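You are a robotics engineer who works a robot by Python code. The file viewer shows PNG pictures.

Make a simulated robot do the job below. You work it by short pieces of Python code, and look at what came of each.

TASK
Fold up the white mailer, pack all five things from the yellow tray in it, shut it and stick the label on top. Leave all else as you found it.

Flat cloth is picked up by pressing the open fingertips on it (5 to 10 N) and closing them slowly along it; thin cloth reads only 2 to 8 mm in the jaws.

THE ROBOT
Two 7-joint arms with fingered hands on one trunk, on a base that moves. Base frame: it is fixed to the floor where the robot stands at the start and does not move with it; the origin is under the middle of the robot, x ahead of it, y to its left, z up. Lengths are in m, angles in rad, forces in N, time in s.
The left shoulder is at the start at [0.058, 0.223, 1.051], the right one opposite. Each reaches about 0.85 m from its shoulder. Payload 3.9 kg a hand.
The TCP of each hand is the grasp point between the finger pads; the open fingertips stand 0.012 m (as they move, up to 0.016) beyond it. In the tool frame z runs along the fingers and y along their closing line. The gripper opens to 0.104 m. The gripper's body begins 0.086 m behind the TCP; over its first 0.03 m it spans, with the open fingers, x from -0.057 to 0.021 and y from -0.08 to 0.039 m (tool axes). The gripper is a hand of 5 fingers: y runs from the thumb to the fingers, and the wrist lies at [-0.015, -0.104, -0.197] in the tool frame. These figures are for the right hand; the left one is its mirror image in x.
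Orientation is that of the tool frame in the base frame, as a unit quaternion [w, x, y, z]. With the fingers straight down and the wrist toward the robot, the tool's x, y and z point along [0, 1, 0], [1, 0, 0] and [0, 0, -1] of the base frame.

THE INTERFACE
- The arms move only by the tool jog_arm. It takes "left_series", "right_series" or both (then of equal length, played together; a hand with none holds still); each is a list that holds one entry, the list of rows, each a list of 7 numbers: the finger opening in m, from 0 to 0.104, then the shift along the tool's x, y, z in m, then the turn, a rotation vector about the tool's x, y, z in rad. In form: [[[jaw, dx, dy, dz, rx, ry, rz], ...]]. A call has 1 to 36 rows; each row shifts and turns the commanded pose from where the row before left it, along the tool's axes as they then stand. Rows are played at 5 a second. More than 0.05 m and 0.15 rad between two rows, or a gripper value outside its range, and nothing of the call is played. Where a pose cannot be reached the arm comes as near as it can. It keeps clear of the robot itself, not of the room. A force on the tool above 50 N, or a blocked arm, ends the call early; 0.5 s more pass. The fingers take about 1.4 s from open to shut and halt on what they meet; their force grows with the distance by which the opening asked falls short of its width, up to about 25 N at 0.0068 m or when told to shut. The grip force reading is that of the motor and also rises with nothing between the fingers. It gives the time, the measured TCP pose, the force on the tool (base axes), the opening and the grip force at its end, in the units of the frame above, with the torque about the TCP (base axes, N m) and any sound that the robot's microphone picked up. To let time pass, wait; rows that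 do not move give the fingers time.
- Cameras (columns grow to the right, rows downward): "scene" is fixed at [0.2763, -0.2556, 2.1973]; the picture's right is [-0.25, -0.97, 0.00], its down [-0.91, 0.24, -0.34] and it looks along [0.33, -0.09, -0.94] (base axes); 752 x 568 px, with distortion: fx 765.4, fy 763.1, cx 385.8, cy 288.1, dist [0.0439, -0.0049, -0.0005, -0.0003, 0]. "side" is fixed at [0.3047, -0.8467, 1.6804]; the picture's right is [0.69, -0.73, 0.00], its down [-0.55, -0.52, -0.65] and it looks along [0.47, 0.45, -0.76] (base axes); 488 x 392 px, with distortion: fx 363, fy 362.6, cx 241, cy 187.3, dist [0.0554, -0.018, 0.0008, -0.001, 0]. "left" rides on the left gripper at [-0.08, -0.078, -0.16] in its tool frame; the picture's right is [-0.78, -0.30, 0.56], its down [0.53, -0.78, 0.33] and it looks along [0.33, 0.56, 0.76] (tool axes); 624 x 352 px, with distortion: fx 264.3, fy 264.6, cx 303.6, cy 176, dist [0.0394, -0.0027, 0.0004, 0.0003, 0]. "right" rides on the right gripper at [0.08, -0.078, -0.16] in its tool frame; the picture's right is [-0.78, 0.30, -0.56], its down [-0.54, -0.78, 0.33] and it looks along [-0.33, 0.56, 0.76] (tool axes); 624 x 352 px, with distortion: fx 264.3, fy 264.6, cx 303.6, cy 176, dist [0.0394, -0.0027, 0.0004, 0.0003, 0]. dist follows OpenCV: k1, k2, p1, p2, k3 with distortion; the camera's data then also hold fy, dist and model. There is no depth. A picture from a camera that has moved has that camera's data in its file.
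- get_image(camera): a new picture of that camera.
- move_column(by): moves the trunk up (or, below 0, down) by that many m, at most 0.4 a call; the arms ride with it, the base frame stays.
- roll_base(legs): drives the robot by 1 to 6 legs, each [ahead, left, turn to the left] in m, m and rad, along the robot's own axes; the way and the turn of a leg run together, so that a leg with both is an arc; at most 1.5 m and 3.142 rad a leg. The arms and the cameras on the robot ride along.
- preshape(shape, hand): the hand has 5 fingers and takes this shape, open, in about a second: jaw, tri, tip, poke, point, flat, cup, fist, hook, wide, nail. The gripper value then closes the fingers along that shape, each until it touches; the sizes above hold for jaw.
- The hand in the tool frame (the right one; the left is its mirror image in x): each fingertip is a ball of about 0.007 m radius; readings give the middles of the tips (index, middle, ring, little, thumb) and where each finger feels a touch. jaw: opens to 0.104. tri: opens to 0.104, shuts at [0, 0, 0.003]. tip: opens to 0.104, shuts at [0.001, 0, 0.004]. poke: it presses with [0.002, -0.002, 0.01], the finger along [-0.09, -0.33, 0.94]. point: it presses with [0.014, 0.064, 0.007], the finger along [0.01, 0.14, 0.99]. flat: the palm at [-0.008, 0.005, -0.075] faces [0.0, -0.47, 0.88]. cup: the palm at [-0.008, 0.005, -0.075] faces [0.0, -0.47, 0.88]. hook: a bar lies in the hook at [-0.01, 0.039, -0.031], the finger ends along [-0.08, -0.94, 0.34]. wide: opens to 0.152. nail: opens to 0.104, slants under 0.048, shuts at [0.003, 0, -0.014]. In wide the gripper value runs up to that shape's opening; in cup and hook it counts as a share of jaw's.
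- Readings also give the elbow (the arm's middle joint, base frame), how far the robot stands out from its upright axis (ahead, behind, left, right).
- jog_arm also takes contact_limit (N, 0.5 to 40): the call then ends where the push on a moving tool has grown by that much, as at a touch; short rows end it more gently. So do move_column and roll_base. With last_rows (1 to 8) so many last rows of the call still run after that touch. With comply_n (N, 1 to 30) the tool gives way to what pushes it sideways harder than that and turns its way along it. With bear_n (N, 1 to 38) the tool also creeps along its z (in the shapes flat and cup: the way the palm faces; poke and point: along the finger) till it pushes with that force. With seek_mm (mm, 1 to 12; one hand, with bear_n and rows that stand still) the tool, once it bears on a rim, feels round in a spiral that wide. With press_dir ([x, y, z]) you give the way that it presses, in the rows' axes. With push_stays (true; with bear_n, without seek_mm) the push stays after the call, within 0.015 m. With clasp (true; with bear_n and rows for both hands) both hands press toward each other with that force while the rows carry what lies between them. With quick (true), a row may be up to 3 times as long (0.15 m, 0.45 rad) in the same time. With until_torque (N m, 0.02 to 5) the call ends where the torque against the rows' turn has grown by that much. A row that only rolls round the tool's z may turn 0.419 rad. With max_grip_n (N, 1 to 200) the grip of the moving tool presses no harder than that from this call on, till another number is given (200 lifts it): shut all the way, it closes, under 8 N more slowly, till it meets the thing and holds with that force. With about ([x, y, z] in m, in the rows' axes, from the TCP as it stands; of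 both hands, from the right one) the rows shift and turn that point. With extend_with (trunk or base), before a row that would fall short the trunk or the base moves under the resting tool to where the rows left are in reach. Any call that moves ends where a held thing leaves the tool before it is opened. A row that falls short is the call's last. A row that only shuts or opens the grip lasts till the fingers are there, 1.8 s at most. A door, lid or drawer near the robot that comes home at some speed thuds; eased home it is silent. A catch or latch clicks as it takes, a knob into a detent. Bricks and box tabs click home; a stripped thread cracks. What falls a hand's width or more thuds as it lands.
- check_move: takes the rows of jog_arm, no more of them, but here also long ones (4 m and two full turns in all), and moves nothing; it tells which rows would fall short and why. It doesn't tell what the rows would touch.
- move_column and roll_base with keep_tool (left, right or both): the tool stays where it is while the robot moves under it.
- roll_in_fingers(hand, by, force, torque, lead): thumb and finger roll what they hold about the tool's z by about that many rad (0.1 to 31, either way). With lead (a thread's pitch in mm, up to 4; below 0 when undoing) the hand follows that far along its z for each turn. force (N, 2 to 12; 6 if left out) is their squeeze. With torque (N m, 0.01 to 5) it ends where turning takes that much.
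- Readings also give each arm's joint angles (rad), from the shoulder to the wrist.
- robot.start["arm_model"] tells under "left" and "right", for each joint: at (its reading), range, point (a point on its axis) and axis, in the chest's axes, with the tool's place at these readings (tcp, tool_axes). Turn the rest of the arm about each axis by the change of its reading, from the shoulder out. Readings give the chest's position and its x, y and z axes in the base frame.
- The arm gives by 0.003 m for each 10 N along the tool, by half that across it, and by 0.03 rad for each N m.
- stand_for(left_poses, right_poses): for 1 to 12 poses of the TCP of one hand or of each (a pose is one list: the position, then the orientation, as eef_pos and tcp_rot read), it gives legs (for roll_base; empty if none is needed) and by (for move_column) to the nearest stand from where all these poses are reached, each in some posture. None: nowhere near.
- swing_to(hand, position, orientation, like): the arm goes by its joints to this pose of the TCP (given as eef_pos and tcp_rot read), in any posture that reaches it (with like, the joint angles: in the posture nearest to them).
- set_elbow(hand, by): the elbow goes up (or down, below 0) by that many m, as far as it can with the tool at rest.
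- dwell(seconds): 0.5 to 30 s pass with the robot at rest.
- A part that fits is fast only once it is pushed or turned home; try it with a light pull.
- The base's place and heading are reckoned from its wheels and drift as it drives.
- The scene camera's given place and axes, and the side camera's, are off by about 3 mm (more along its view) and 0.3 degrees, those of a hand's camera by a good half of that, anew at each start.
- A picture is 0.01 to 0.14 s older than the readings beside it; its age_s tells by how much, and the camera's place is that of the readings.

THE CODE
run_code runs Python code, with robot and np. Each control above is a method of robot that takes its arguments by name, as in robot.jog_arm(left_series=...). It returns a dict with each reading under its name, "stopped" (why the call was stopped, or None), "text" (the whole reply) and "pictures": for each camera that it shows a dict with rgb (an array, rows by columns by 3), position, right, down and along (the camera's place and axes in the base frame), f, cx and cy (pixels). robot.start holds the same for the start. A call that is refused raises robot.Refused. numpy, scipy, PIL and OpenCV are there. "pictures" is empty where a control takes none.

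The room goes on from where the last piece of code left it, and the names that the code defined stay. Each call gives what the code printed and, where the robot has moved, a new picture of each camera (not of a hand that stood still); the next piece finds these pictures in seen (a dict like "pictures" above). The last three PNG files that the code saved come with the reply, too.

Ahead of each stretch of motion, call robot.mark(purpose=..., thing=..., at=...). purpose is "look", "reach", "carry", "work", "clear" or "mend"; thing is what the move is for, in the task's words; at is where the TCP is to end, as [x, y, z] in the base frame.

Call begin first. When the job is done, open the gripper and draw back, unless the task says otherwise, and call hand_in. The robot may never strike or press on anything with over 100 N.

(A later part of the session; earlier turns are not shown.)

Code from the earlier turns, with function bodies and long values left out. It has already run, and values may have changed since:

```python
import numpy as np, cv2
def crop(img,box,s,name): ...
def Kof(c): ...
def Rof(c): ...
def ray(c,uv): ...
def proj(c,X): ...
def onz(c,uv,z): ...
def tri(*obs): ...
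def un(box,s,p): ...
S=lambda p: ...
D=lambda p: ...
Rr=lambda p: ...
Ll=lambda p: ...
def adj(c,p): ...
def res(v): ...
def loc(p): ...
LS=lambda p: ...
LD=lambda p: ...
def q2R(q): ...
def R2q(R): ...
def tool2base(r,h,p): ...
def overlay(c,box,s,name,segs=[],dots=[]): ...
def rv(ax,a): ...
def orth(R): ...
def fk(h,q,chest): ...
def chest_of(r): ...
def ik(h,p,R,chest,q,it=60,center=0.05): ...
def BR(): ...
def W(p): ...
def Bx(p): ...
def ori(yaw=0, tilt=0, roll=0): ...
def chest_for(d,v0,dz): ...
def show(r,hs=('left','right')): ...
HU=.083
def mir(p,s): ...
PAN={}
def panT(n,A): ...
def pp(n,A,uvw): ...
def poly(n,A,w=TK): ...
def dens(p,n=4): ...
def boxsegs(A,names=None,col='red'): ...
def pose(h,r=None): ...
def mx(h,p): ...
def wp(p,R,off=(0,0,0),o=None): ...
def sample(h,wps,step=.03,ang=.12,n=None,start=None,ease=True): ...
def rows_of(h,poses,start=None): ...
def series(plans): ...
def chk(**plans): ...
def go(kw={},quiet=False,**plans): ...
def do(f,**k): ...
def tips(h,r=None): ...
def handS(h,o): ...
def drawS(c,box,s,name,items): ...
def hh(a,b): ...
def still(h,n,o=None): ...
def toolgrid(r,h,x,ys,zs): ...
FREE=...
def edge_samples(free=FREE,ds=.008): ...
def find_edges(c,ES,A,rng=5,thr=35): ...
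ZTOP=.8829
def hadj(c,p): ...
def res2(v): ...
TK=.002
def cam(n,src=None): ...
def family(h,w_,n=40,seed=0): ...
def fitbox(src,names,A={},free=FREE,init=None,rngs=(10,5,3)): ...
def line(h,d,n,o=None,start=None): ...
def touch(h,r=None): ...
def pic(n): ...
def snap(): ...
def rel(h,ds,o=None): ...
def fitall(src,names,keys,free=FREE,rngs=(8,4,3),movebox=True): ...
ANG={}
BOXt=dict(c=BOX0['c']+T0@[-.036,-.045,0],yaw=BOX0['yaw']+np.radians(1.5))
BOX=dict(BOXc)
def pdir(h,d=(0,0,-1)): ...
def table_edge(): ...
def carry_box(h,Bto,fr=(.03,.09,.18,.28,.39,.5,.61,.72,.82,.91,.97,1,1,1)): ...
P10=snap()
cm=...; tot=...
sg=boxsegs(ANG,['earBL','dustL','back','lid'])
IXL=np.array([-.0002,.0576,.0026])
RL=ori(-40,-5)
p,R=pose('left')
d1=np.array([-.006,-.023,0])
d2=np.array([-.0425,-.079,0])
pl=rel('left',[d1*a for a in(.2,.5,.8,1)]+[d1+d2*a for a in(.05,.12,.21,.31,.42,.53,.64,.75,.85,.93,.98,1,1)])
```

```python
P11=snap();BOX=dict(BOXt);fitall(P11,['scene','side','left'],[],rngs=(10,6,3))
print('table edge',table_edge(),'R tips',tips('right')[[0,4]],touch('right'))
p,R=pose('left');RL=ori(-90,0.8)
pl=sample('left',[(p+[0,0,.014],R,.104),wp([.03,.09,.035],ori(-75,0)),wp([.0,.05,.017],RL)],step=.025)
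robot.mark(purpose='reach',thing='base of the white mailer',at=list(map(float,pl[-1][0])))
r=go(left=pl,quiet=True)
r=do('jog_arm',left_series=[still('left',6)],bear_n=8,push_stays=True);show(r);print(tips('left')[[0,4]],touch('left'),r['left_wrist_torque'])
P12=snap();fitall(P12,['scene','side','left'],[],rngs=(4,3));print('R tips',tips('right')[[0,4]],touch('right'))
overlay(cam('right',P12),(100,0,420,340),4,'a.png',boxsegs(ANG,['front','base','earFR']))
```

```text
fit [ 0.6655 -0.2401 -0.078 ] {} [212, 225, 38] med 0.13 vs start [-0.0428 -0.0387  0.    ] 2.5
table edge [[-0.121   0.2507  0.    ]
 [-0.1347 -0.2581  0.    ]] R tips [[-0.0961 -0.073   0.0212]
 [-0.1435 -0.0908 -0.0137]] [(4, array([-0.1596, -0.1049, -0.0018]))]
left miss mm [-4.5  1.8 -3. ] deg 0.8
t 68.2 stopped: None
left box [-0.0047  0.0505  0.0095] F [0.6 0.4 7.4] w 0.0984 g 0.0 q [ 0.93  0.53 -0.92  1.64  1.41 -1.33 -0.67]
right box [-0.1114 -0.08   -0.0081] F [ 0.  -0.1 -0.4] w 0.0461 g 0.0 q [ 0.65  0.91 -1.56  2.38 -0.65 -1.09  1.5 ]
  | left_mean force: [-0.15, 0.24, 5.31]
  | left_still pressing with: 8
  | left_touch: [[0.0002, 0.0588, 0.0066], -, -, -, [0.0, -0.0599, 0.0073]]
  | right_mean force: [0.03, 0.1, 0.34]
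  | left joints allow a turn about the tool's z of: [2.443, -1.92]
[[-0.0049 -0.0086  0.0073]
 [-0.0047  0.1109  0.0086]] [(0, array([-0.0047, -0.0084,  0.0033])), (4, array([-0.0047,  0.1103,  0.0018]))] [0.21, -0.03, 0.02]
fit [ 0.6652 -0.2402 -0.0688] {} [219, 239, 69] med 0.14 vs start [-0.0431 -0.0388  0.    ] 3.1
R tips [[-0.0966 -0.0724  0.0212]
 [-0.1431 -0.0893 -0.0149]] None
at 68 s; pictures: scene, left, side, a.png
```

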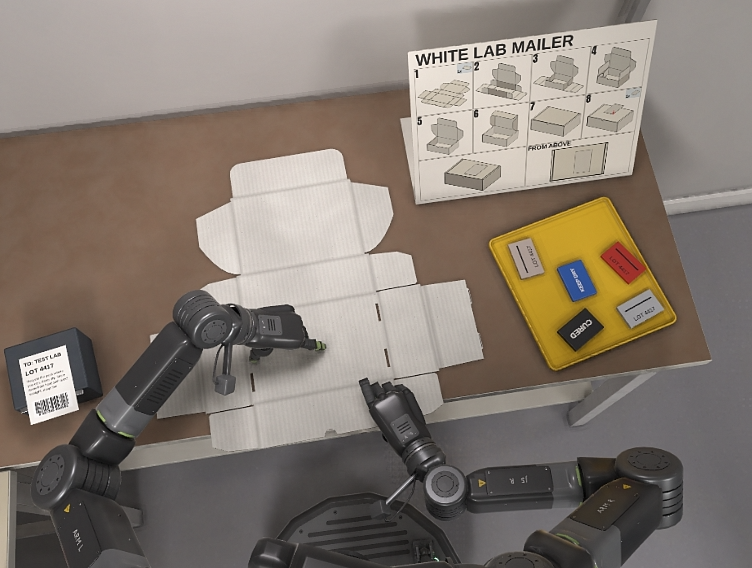

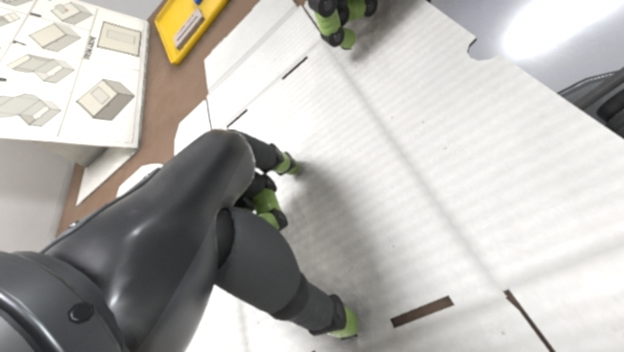

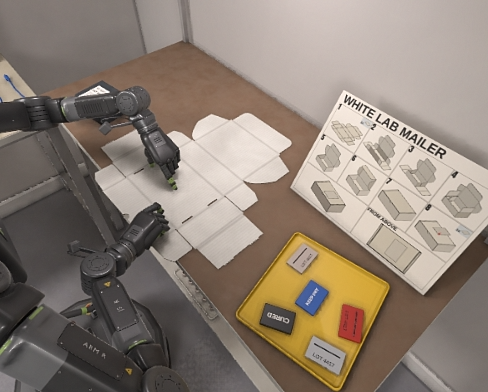

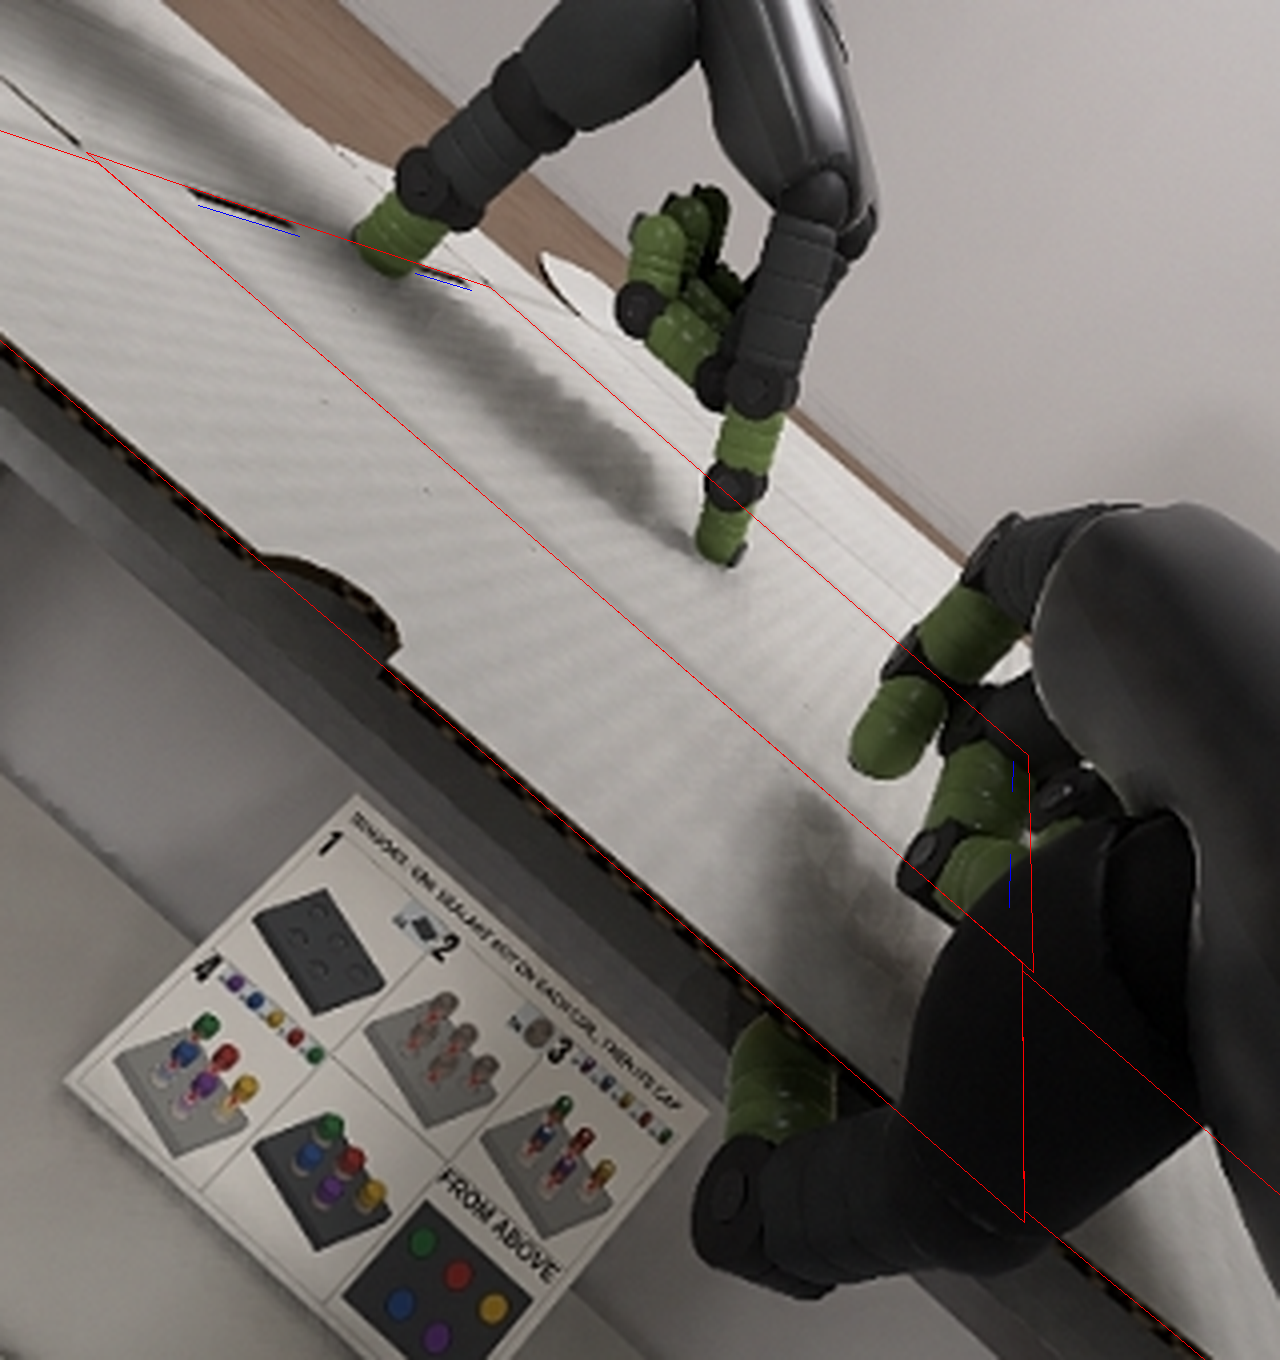

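```python
fitall(P12,['scene','side'],['dustL','earBL','dustR'],rngs=(6,4,3))
a=np.hstack([P11['side']['rgb'][100:170,175:270],P12['side']['rgb'][100:170,175:270]]);crop(a,(0,0,190,70),8,'a.png')
overlay(cam('right',P12),(170,20,330,150),8,'b.png',boxsegs({},['dustL','lid','back','earBL','tuck']))
```

```text
fit [ 0.6652 -0.2404 -0.0682] {'dustL': np.float64(0.5), 'earBL': np.float64(0.3), 'dustR': np.float64(0.1)} [219, 240] med 0.11 vs start [-0.043 -0.039  0.   ] 3.1
at 68 s; pictures: a.png, b.png
```

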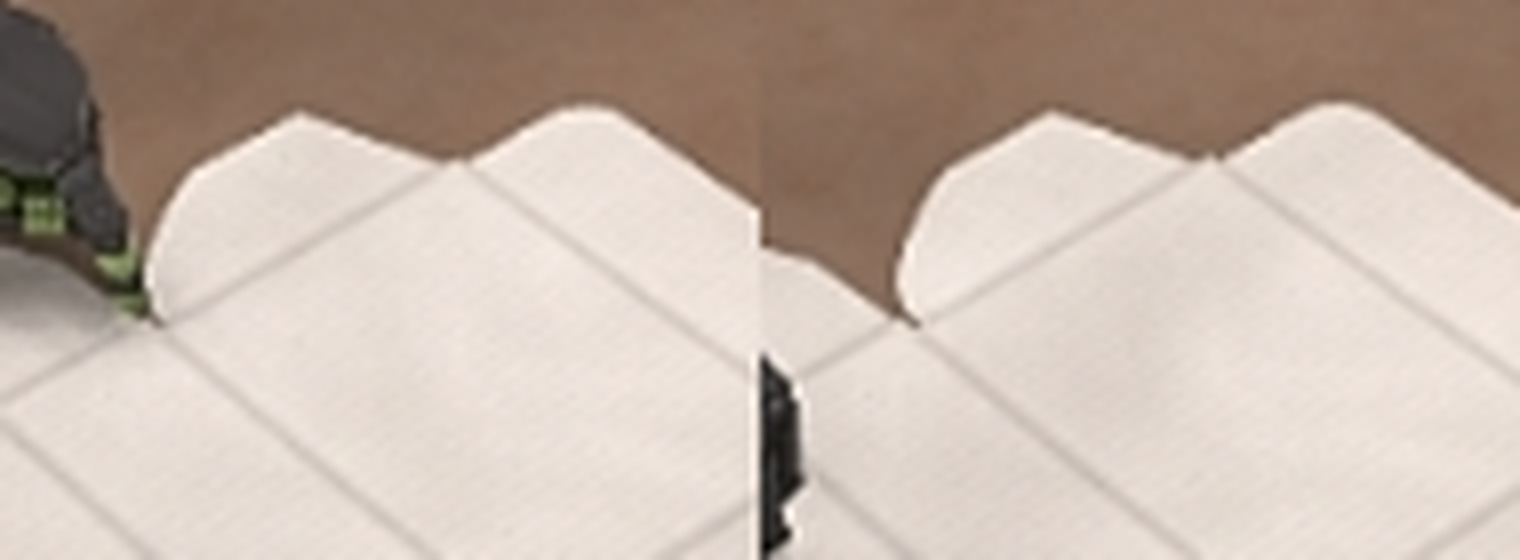

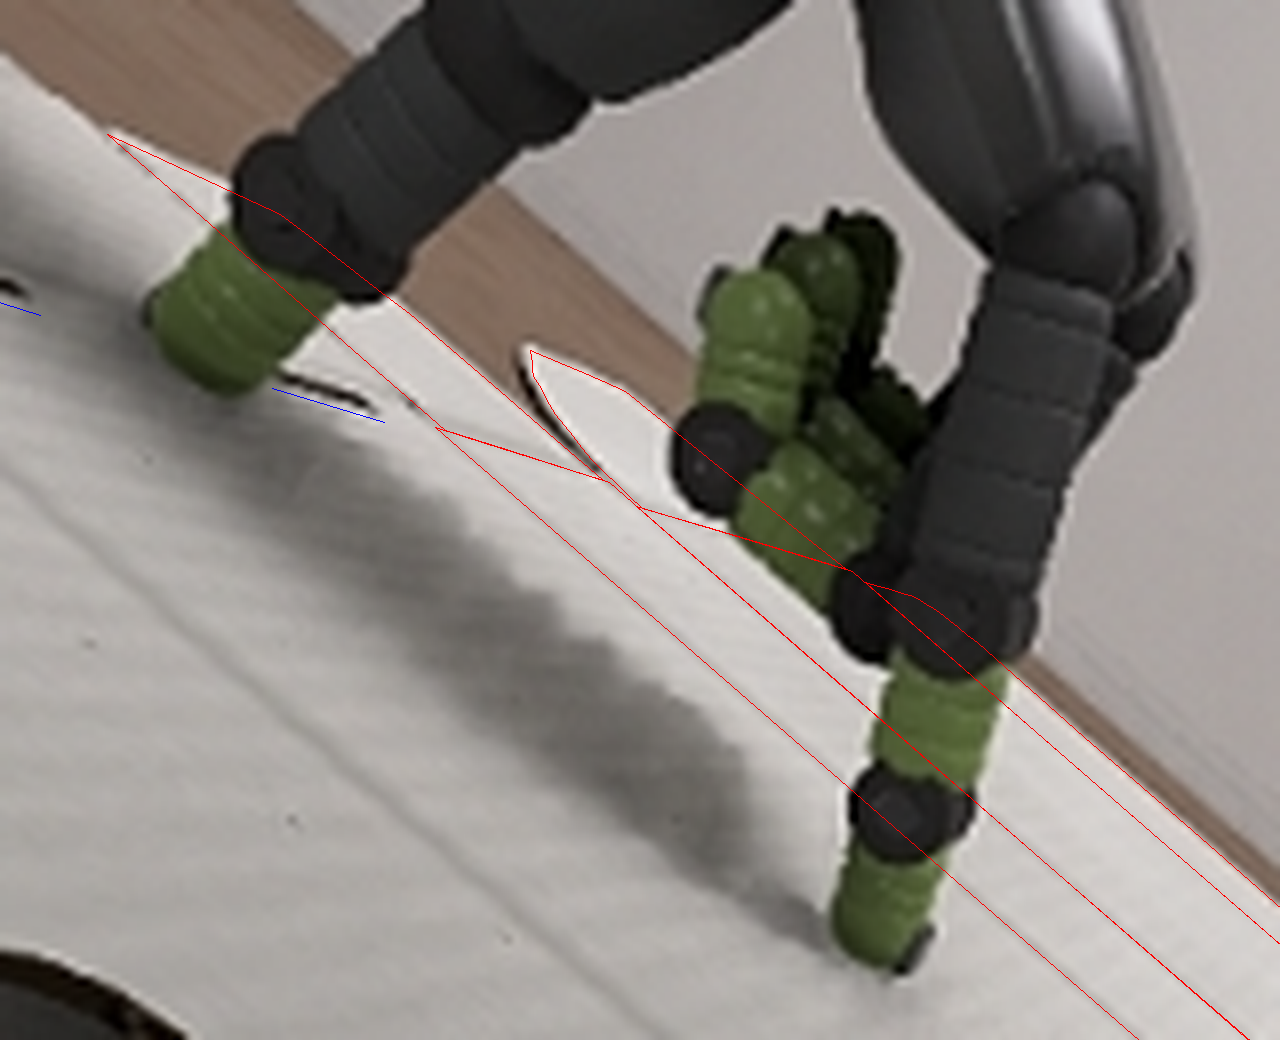

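```python
TK=.003;BOX['c']=BOX['c'].copy();BOX['c'][2]=ZTOP-TK
THN=np.array([.0015,-.030,-.015])
def frontpt(th,rho,v,off=-.0093):
    t=np.radians(th);return np.array([-HU-rho*np.cos(t)+off*np.sin(t),v,.0015+rho*np.sin(t)+off*np.cos(t)])
def fw(th):
    a=np.clip(th/110,0,1);return wp(frontpt(th,.061+.004*a,-.089),ori(20-10*a,36-36*a),THN,o=.046)
robot.mark(purpose='work',thing='front wall of the white mailer',at=list(map(float,fw(108)[0])))
pr=[fw(t) for t in(-2,2,8,15,23,31,38,43,45,45,45,45)]
x=chk(right=pr+[fw(t) for t in(52,60,70,80,90,100,108)])
r=go(right=pr);print(tips('right')[[0,4]],touch('right'),r['right_wrist_torque'])
```

```text
every row is in reach
right fingertips at the last pose, as now bent (base frame): [[0.648, -0.317, 0.946], [0.615, -0.33, 0.978], [0.614, -0.347, 0.986], [0.614, -0.358, 0.993], [0.588, -0.323, 0.945]]
right miss mm [-1.9  1.  -0.9] deg 0.2
t 70.7 stopped: None
left box [-0.0015  0.0498  0.0185] F [ 2.3 -0.6  9.4] w 0.0866 g 0.1 q [ 0.94  0.53 -0.91  1.64  1.42 -1.33 -0.66]
right box [-0.1032 -0.0803  0.0352] F [-3.1 -1.8 -3.7] w 0.045 g 0.0 q [ 0.87  0.82 -1.43  2.49 -0.02 -1.37  1.28]
  | left_mean force: [2.46, -0.49, 10.27]
  | left_still pressing with: 8
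  | left_touch: [[-0.0037, 0.0574, 0.0106], -, -, -, [-0.003, -0.0628, 0.0078]]
  | right_mean force: [-3.16, -1.78, -4.36]
  | right_touch: [-, -, -, -, [0.0001, -0.026, -0.0187]]
  | right joints allow a turn about the tool's z of: [0.698, -5.411]
[[-0.081  -0.0733  0.0594]
 [-0.1338 -0.0887  0.0387]] [(4, array([-0.1331, -0.0887,  0.0431]))] [0.0, -0.16, 0.02]
at 71 s; pictures: scene, right, left, side
```

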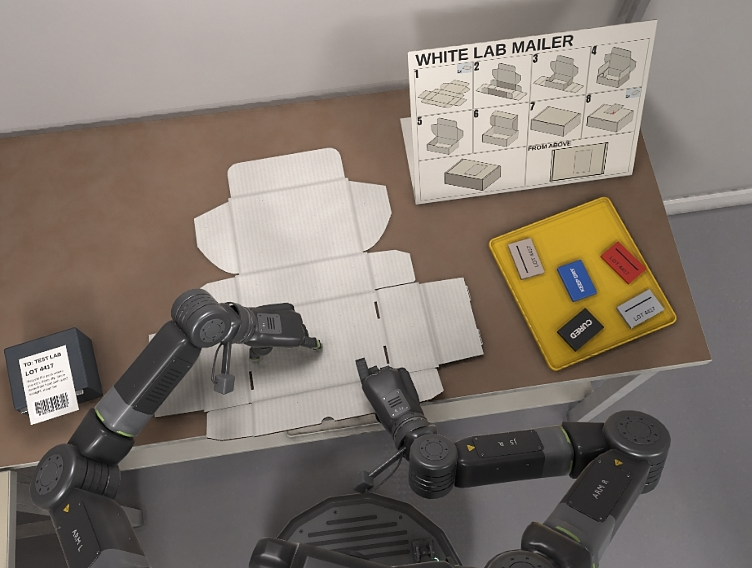

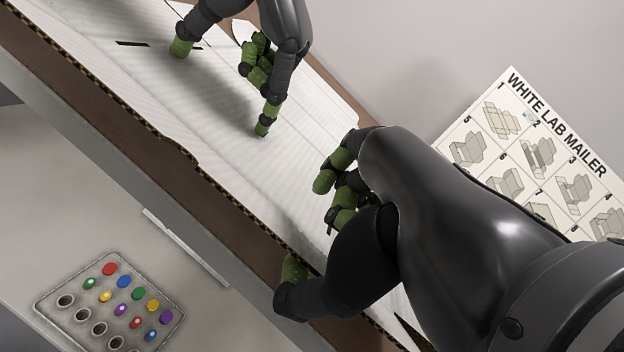

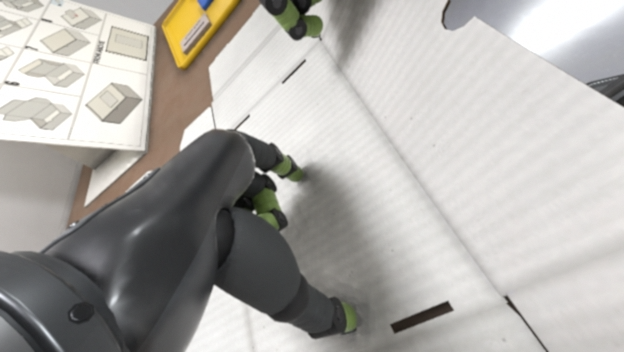

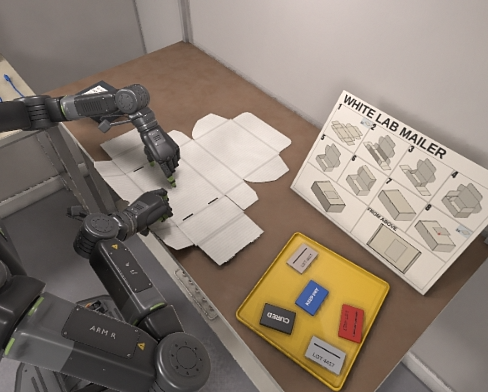

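```python
r=do('jog_arm',left_series=[still('left',5)],bear_n=19,push_stays=True);show(r);print(tips('left')[[0,4]],touch('left'),r['left_wrist_torque'],touch('right'))
```

```text
t 74.3 stopped: None
left box [-0.0025  0.0504  0.012 ] F [ 1.2  1.2 15. ] w 0.0852 g 0.2 q [ 0.93  0.53 -0.91  1.64  1.42 -1.32 -0.67]
right box [-0.0996 -0.0801  0.0356] F [-0.7 -0.9 -6.2] w 0.046 g 0.0 q [ 0.86  0.82 -1.43  2.49 -0.03 -1.36  1.28]
  | left_mean force: [1.14, 0.19, 13.51]
  | left_still pressing with: 19
  | left_touch: [[-0.003, 0.0571, 0.0099], -, -, -, [-0.002, -0.0622, 0.0075]]
  | right_mean force: [-0.69, -0.43, -5.78]
  | right_touch: [-, -, -, -, [0.0005, -0.0265, -0.0162]]
  | left joints allow a turn about the tool's z of: [2.443, -1.92]
[[-0.0026 -0.0019  0.0091]
 [-0.002   0.1063  0.0104]] [(0, array([-0.0062, -0.0068,  0.0029])), (4, array([-0.004 ,  0.1125,  0.0036]))] [0.02, 0.02, 0.03] [(4, array([-0.1292, -0.088 ,  0.0408]))]
at 74 s; pictures: scene, left, side
```

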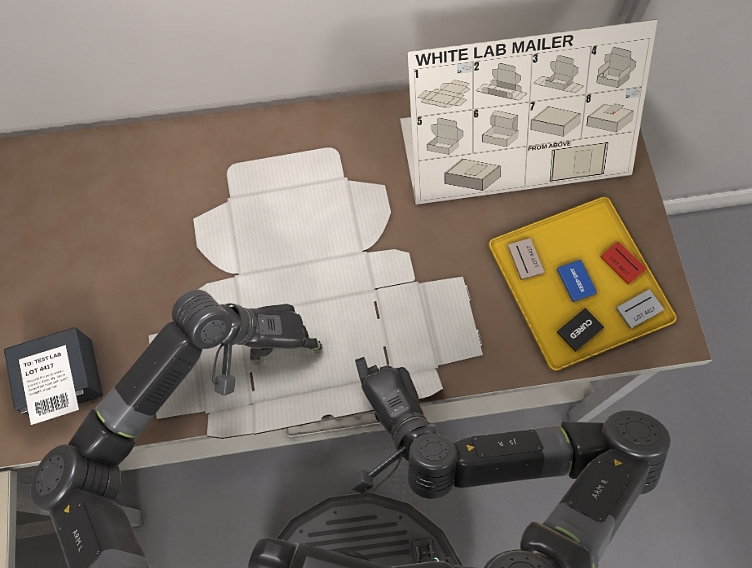

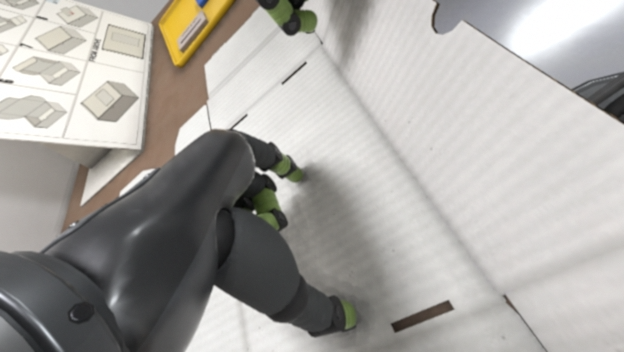

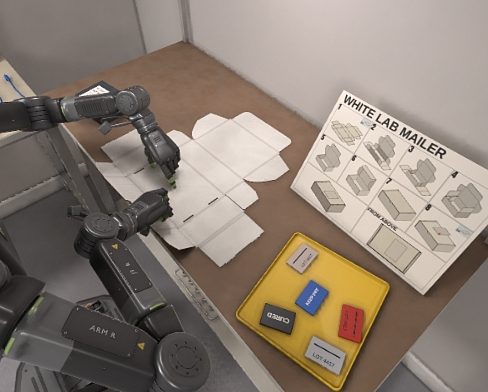

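```python
PP=snap();ANG['front']=45
FR2=[f for f in FREE if not f[0].startswith(('front','earF'))]
fitall(PP,['scene','side','left'],[],free=FR2,rngs=(6,4,3))
fitall(PP,['scene','side','left'],['front'],rngs=(6,4,3),movebox=False)
print(tips('right')[[0,4]],table_edge())
pr=[fw(t) for t in(49,55,63,72,81,90,98,105,110,112,112,112)]
x=chk(right=pr)
pL=(*pose('left'),.104)
print(np.round([hh(pL,b) for b in pr],3))
```

```text
fit [ 0.6684 -0.2394 -0.0562] {} [203, 216, 57] med 0.13 vs start [-0.04   -0.0376 -0.001 ] 3.8
fit [ 0.6684 -0.2394 -0.0562] {'front': np.float64(38.4)} [241, 240, 57] med 0.14 vs start [-0.04   -0.0376 -0.001 ] 3.8
[[-0.0815 -0.0734  0.06  ]
 [-0.1369 -0.0883  0.0367]] [[-0.1183  0.2525  0.001 ]
 [-0.1432 -0.2559  0.001 ]]
every row is in reach
right fingertips at the last pose, as now bent (base frame): [[0.656, -0.318, 0.944], [0.623, -0.332, 0.977], [0.622, -0.348, 0.985], [0.623, -0.359, 0.992], [0.596, -0.325, 0.946]]
[0.067 0.064 0.061 0.057 0.053 0.051 0.05  0.049 0.05  0.05  0.05  0.05 ]
at 79 s; pictures: scene, side
```

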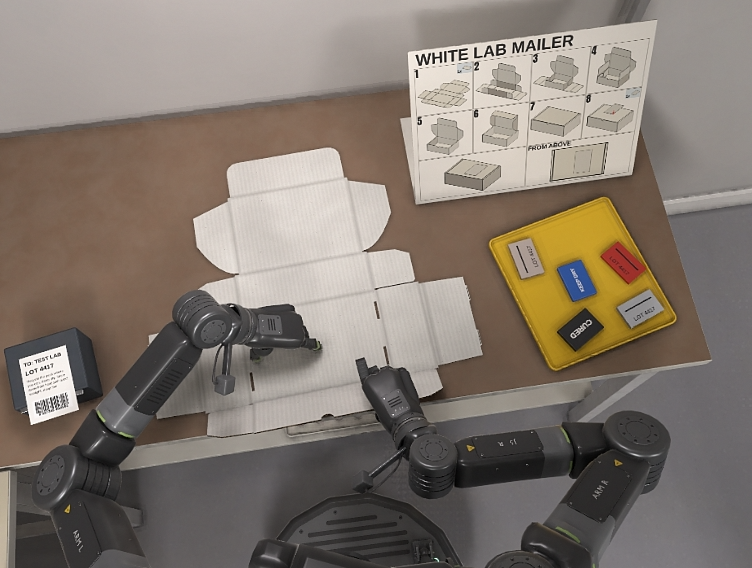

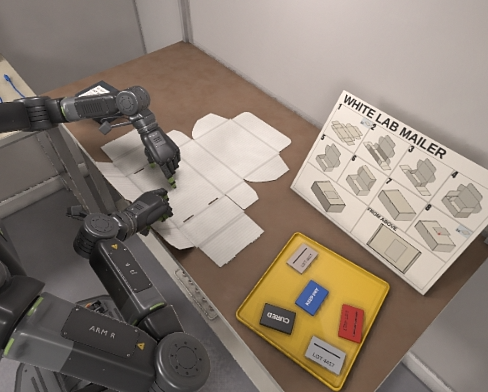

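```python
r=go(right=pr);print(tips('right')[[0,4]],touch('right'),r['right_wrist_torque'])
P13=snap();ANG['front']=105
fitall(P13,['scene','side'],[],free=FR2,rngs=(6,4,3))
overlay(cam('left',P13),(200,0,624,352),3,'a.png',boxsegs(ANG,['front','base','earFL','earFR']))
overlay(cam('scene',P13),(180,290,470,450),4,'b.png',boxsegs(ANG,['front','base','earFL','earFR']))
```

```text
right miss mm [-3.3  0.4  2.4] deg 0.5
t 83.0 stopped: None
left box [-0.0036  0.0487  0.0117] F [ 2.6 -1.7 18.2] w 0.0868 g 0.1 q [ 0.93  0.53 -0.92  1.63  1.41 -1.32 -0.68]
right box [-0.0408 -0.0849  0.0527] F [-4.2  0.2 -0.7] w 0.0461 g 0.0 q [ 1.14  0.65 -1.26  2.14  0.7  -1.5   1.11]
  | left_mean force: [2.7, -1.93, 18.23]
  | left_still pressing with: 19
  | left_touch: [[-0.0032, 0.0566, 0.0096], -, -, -, [-0.0019, -0.0619, 0.0085]]
  | right_mean force: [-3.93, 0.22, -0.91]
  | right_touch: [-, -, -, -, [-0.0019, -0.0261, -0.007]]
  | right joints allow a turn about the tool's z of: [1.745, -3.84]
[[-0.0106 -0.0791  0.0664]
 [-0.0716 -0.0895  0.0667]] [(4, array([-0.0661, -0.0913,  0.0599]))] [-0.01, -0.05, -0.04]
fit [ 0.6694 -0.2396 -0.0477] {} [194, 217] med 0.12 vs start [-0.039  -0.0377 -0.001 ] 4.3
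at 83 s; pictures: scene, right, side, a.png, b.png
```

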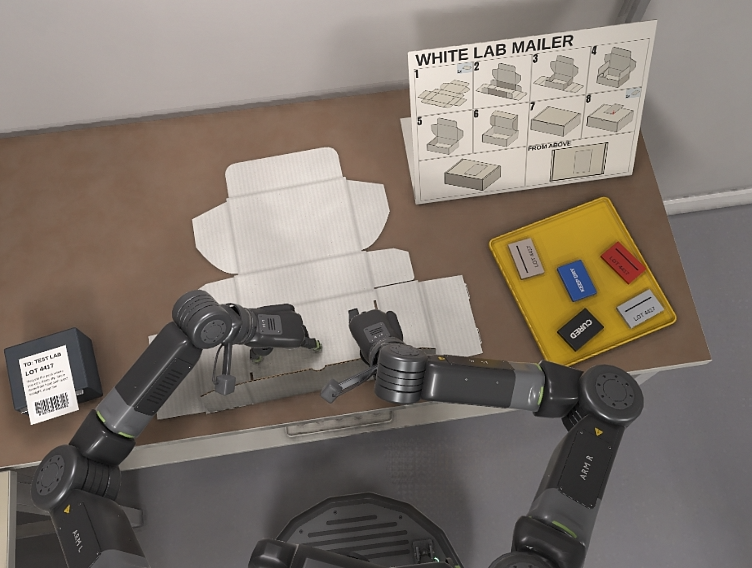

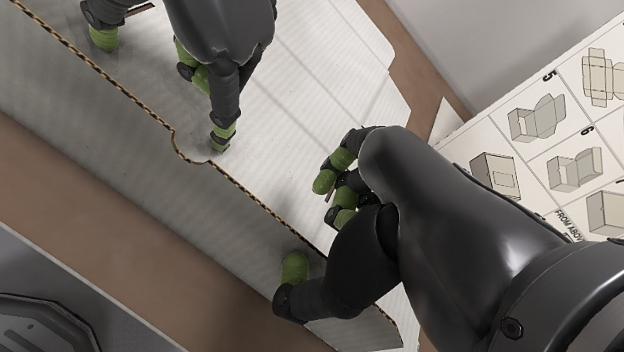

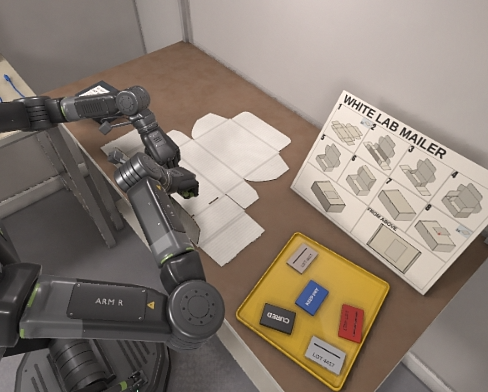

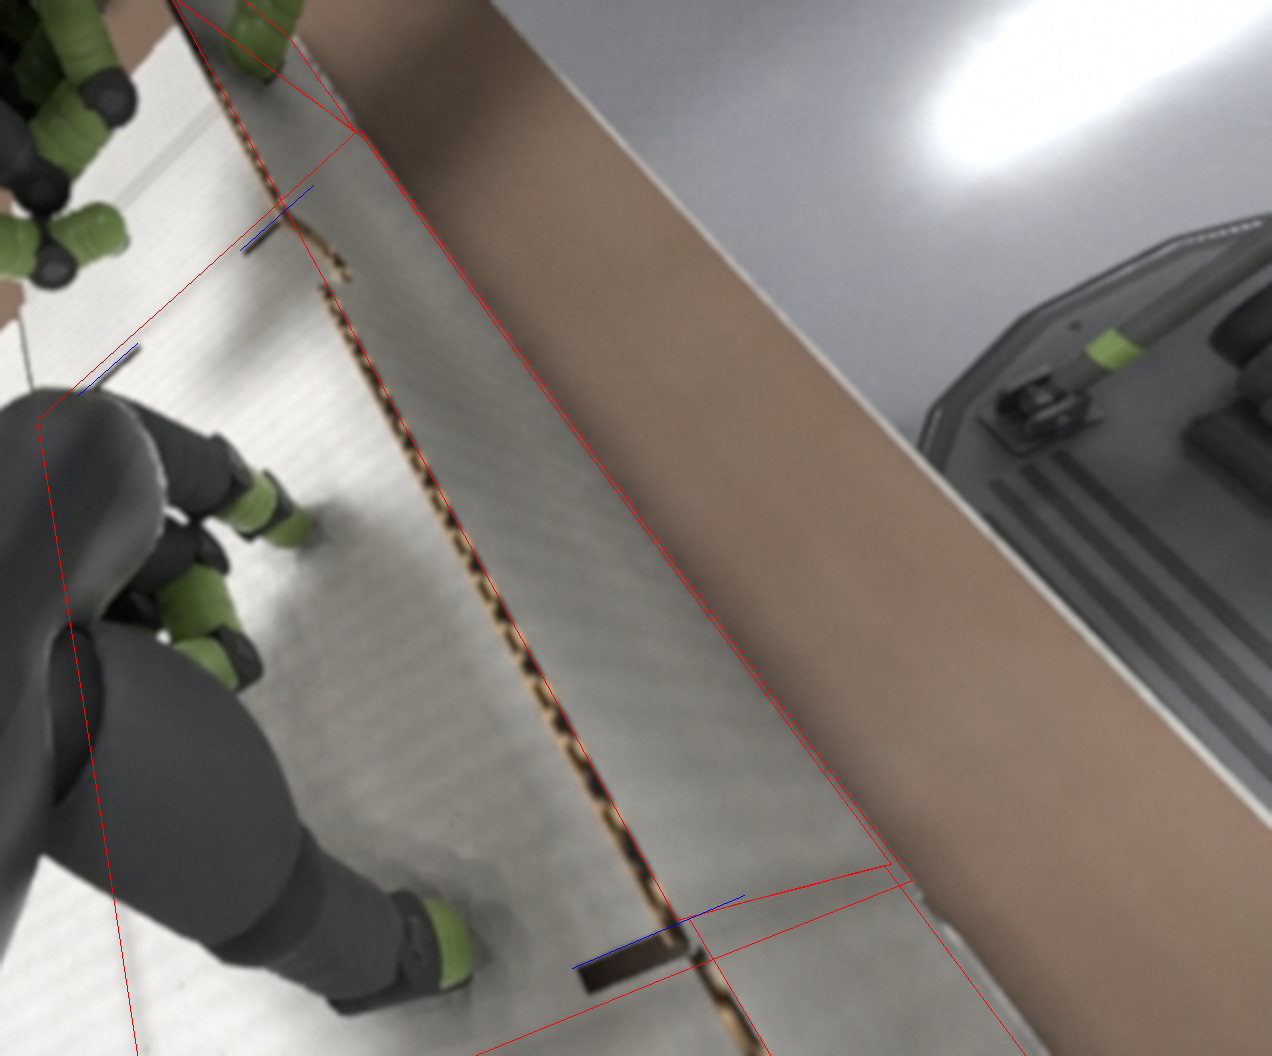

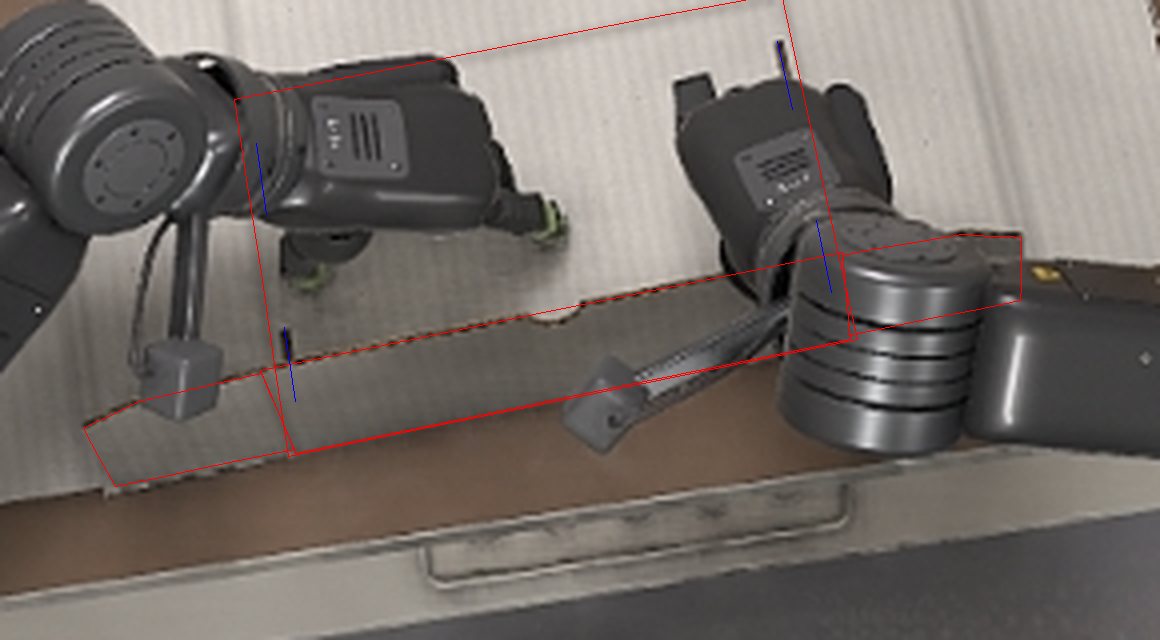

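```python
pr=[fw(t) for t in(106,97,89,84,84,84,84)]
r=go(right=pr);print(tips('right')[[0,4]],touch('right'),r['right_wrist_torque'])
P14=snap()
def multi(key,vals,names,A=None):
    cols=['red','yellow','cyan','lime','magenta'];sg=[]
    for v_,c_ in zip(vals,cols):
        A_=dict(A or ANG);A_[key]=v_;sg+=[(W(dens(poly(n,A_,TK/2))),c_) for n in names]
    return sg
overlay(cam('left',P14),(280,0,624,352),3,'a.png',multi('front',[75,80,85,90],['front']))
overlay(cam('right',P14),(0,0,420,352),3,'b.png',multi('front',[75,80,85,90],['front']))
```

```text
right miss mm [ 2.  -3.6 -0. ] deg 0.2
t 86.7 stopped: None
left box [-0.0041  0.0488  0.0117] F [ 3.  -1.1 18.9] w 0.0867 g 0.1 q [ 0.93  0.53 -0.91  1.64  1.42 -1.32 -0.67]
right box [-0.0655 -0.0873  0.0538] F [-1.7 -0.2  1.1] w 0.0465 g 0.1 q [ 1.08  0.74 -1.3   2.32  0.49 -1.44  1.17]
  | left_mean force: [2.82, -0.96, 18.16]
  | left_still pressing with: 19
  | left_touch: [[-0.0019, 0.0561, 0.0104], -, -, -, [-0.0018, -0.0618, 0.0075]]
  | right_mean force: [-1.28, 0.33, 0.65]
  | right_touch: [-, -, -, -, [-0.0014, -0.0251, -0.0133]]
  | right joints allow a turn about the tool's z of: [0.698, -4.189]
[[-0.0381 -0.0805  0.0721]
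 [-0.0979 -0.093   0.0639]] [(4, array([-0.0914, -0.0943,  0.0633]))] [0.01, -0.01, -0.02]
at 87 s; pictures: scene, right, side, a.png, b.png
```

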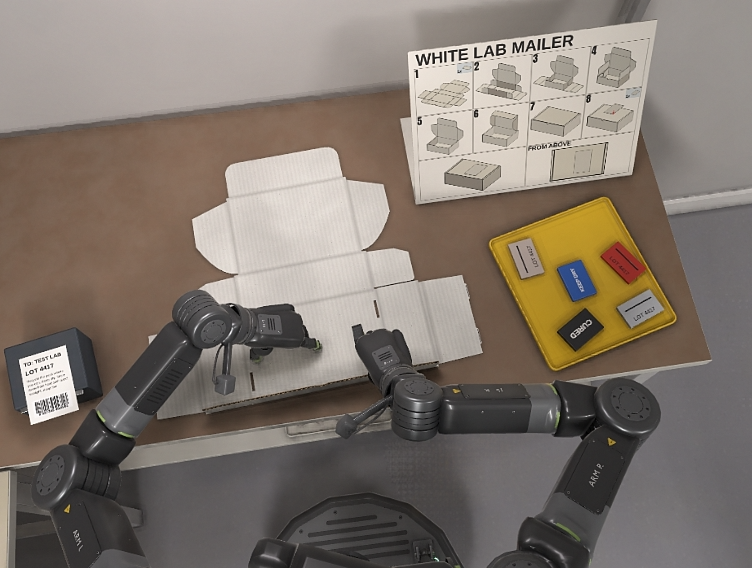

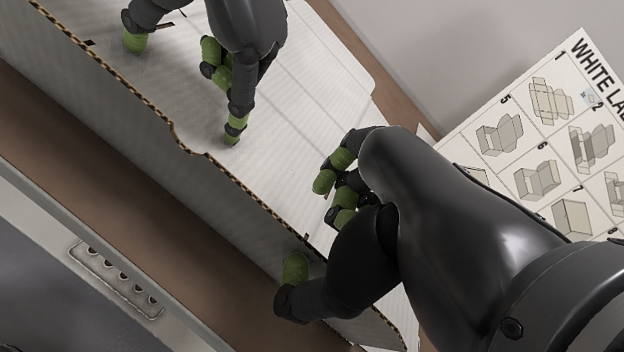

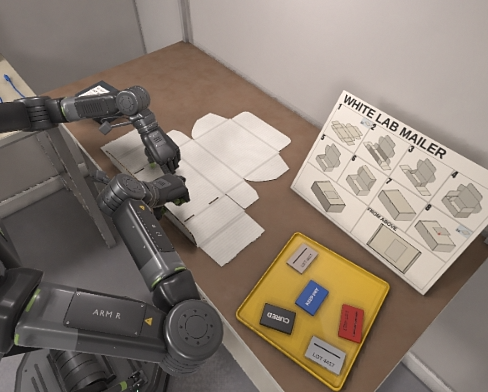

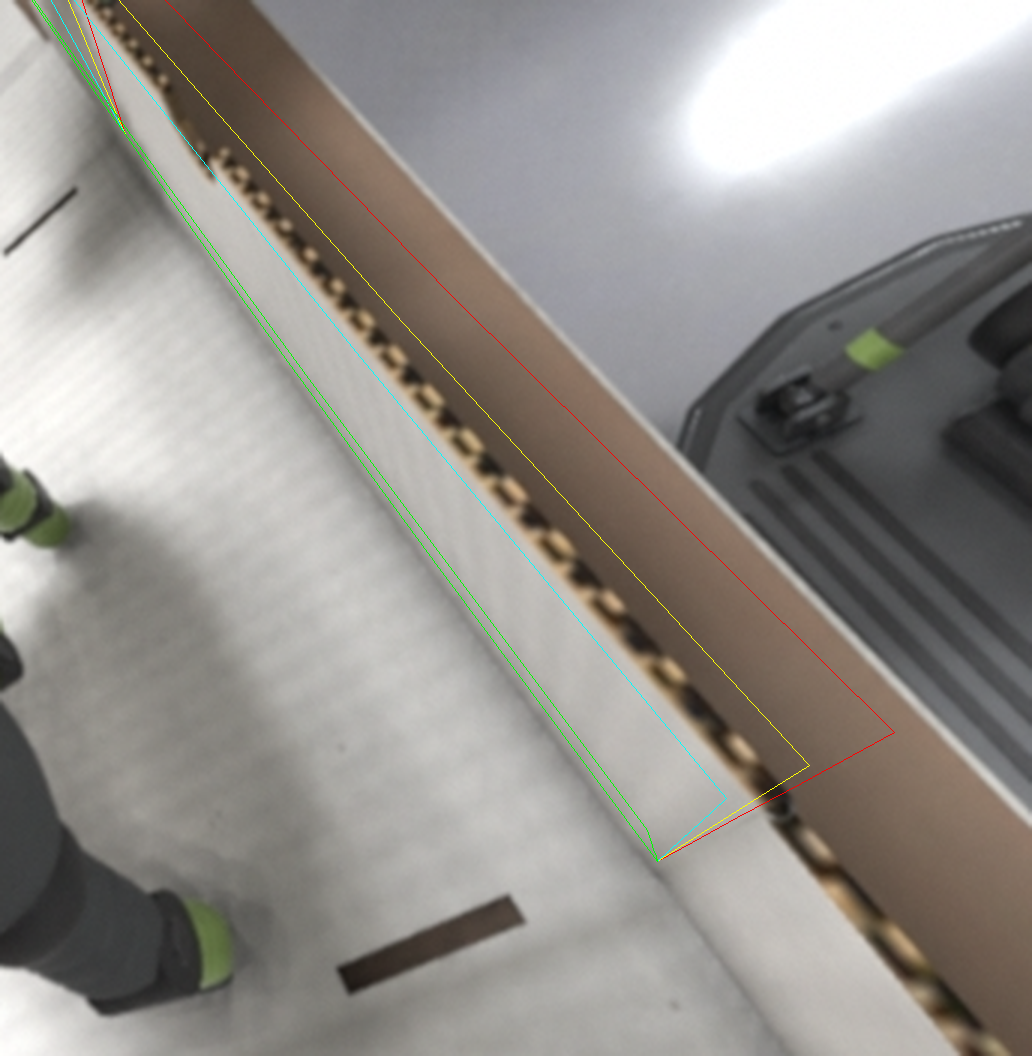

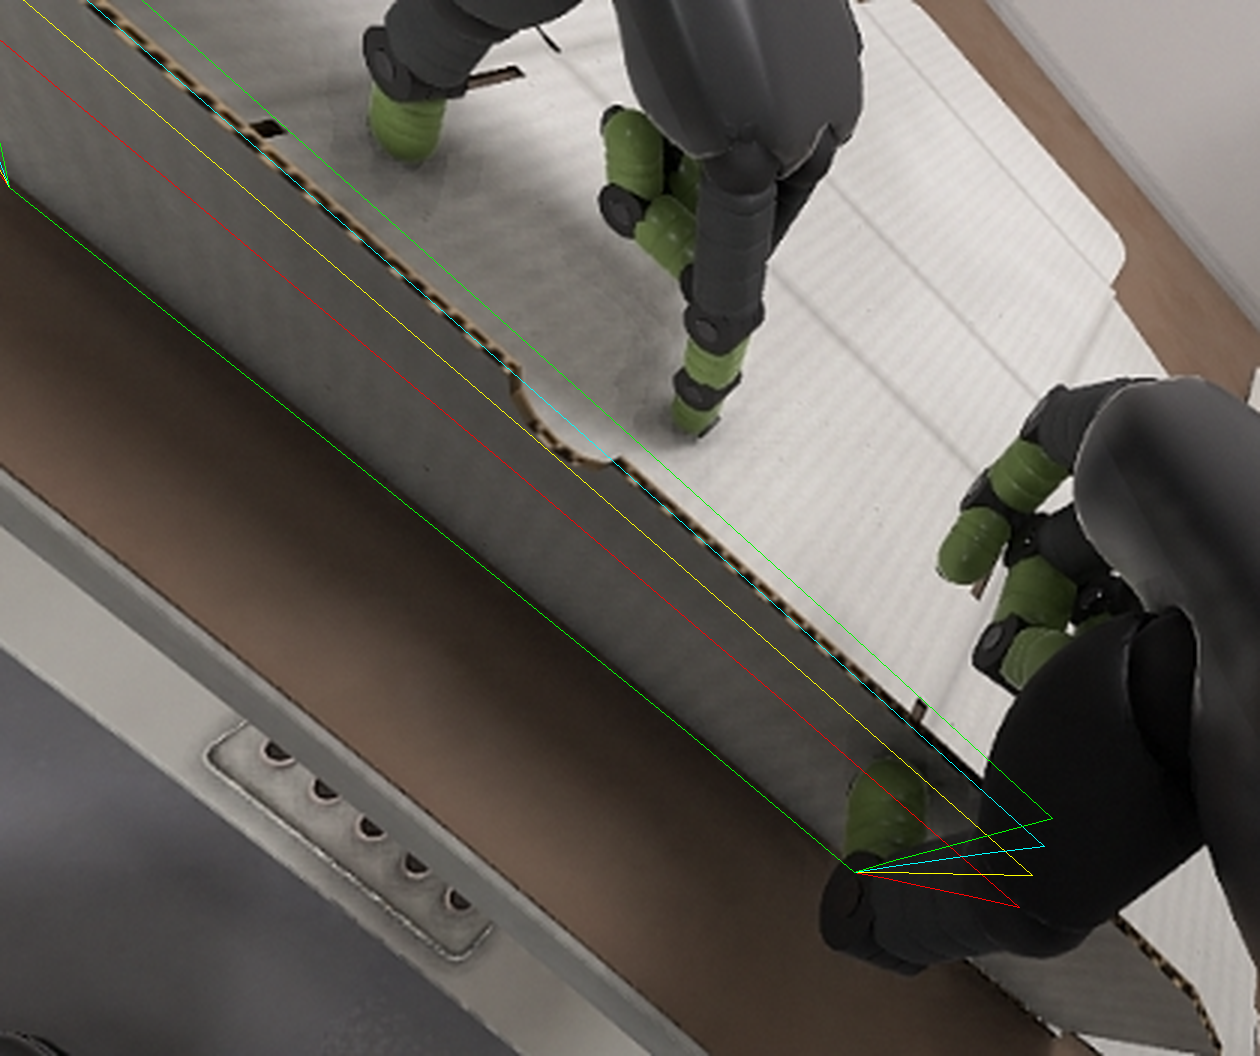

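```python
def fw2(th):
    a=np.clip(th/110,0,1);return wp(frontpt(th,.064,-.089),ori(10,max(36-36*a,0)),THN,o=.046)
pr=[fw2(t) for t in(90,100,110,119,126,130,131,131,131)]
print(np.round([hh((*pose('left'),.104),b) for b in pr],3))
r=go(right=pr);print(tips('right')[[0,4]],touch('right'))
P15=snap();fitall(P15,['scene','side'],[],free=FR2,rngs=(4,3))
overlay(cam('left',P15),(200,0,624,352),2.5,'a.png',multi('front',[115,120,125,130],['front']))
```

```text
[0.052 0.05  0.05  0.048 0.048 0.047 0.047 0.047 0.047]
right miss mm [0.6 2.  1.2] deg 0.3
t 90.8 stopped: None
left box [-0.0042  0.0488  0.0117] F [ 2.9 -0.5 17.7] w 0.0868 g 0.0 q [ 0.93  0.53 -0.91  1.64  1.42 -1.32 -0.67]
right box [-0.0176 -0.0833  0.0421] F [-4.  -0.9  1.4] w 0.0453 g 0.1 q [ 1.13  0.63 -1.27  2.06  0.68 -1.44  1.07]
  | left_mean force: [3.08, -1.03, 18.78]
  | left_still pressing with: 19
  | left_touch: [[-0.003, 0.0559, 0.0097], -, -, -, [-0.0019, -0.062, 0.0076]]
  | right_mean force: [-3.62, -0.7, 1.18]
  | right_touch: [-, -, -, -, [-0.0024, -0.0257, -0.0057]]
  | right joints allow a turn about the tool's z of: [1.92, -3.84]
[[ 0.0124 -0.0775  0.0562]
 [-0.0484 -0.0873  0.0568]] [(4, array([-0.0426, -0.09  ,  0.0477]))]
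fit [ 0.6694 -0.2396 -0.047 ] {} [189, 215] med 0.12 vs start [-0.0389 -0.0377 -0.001 ] 4.3
at 91 s; pictures: scene, right, side, a.png
```

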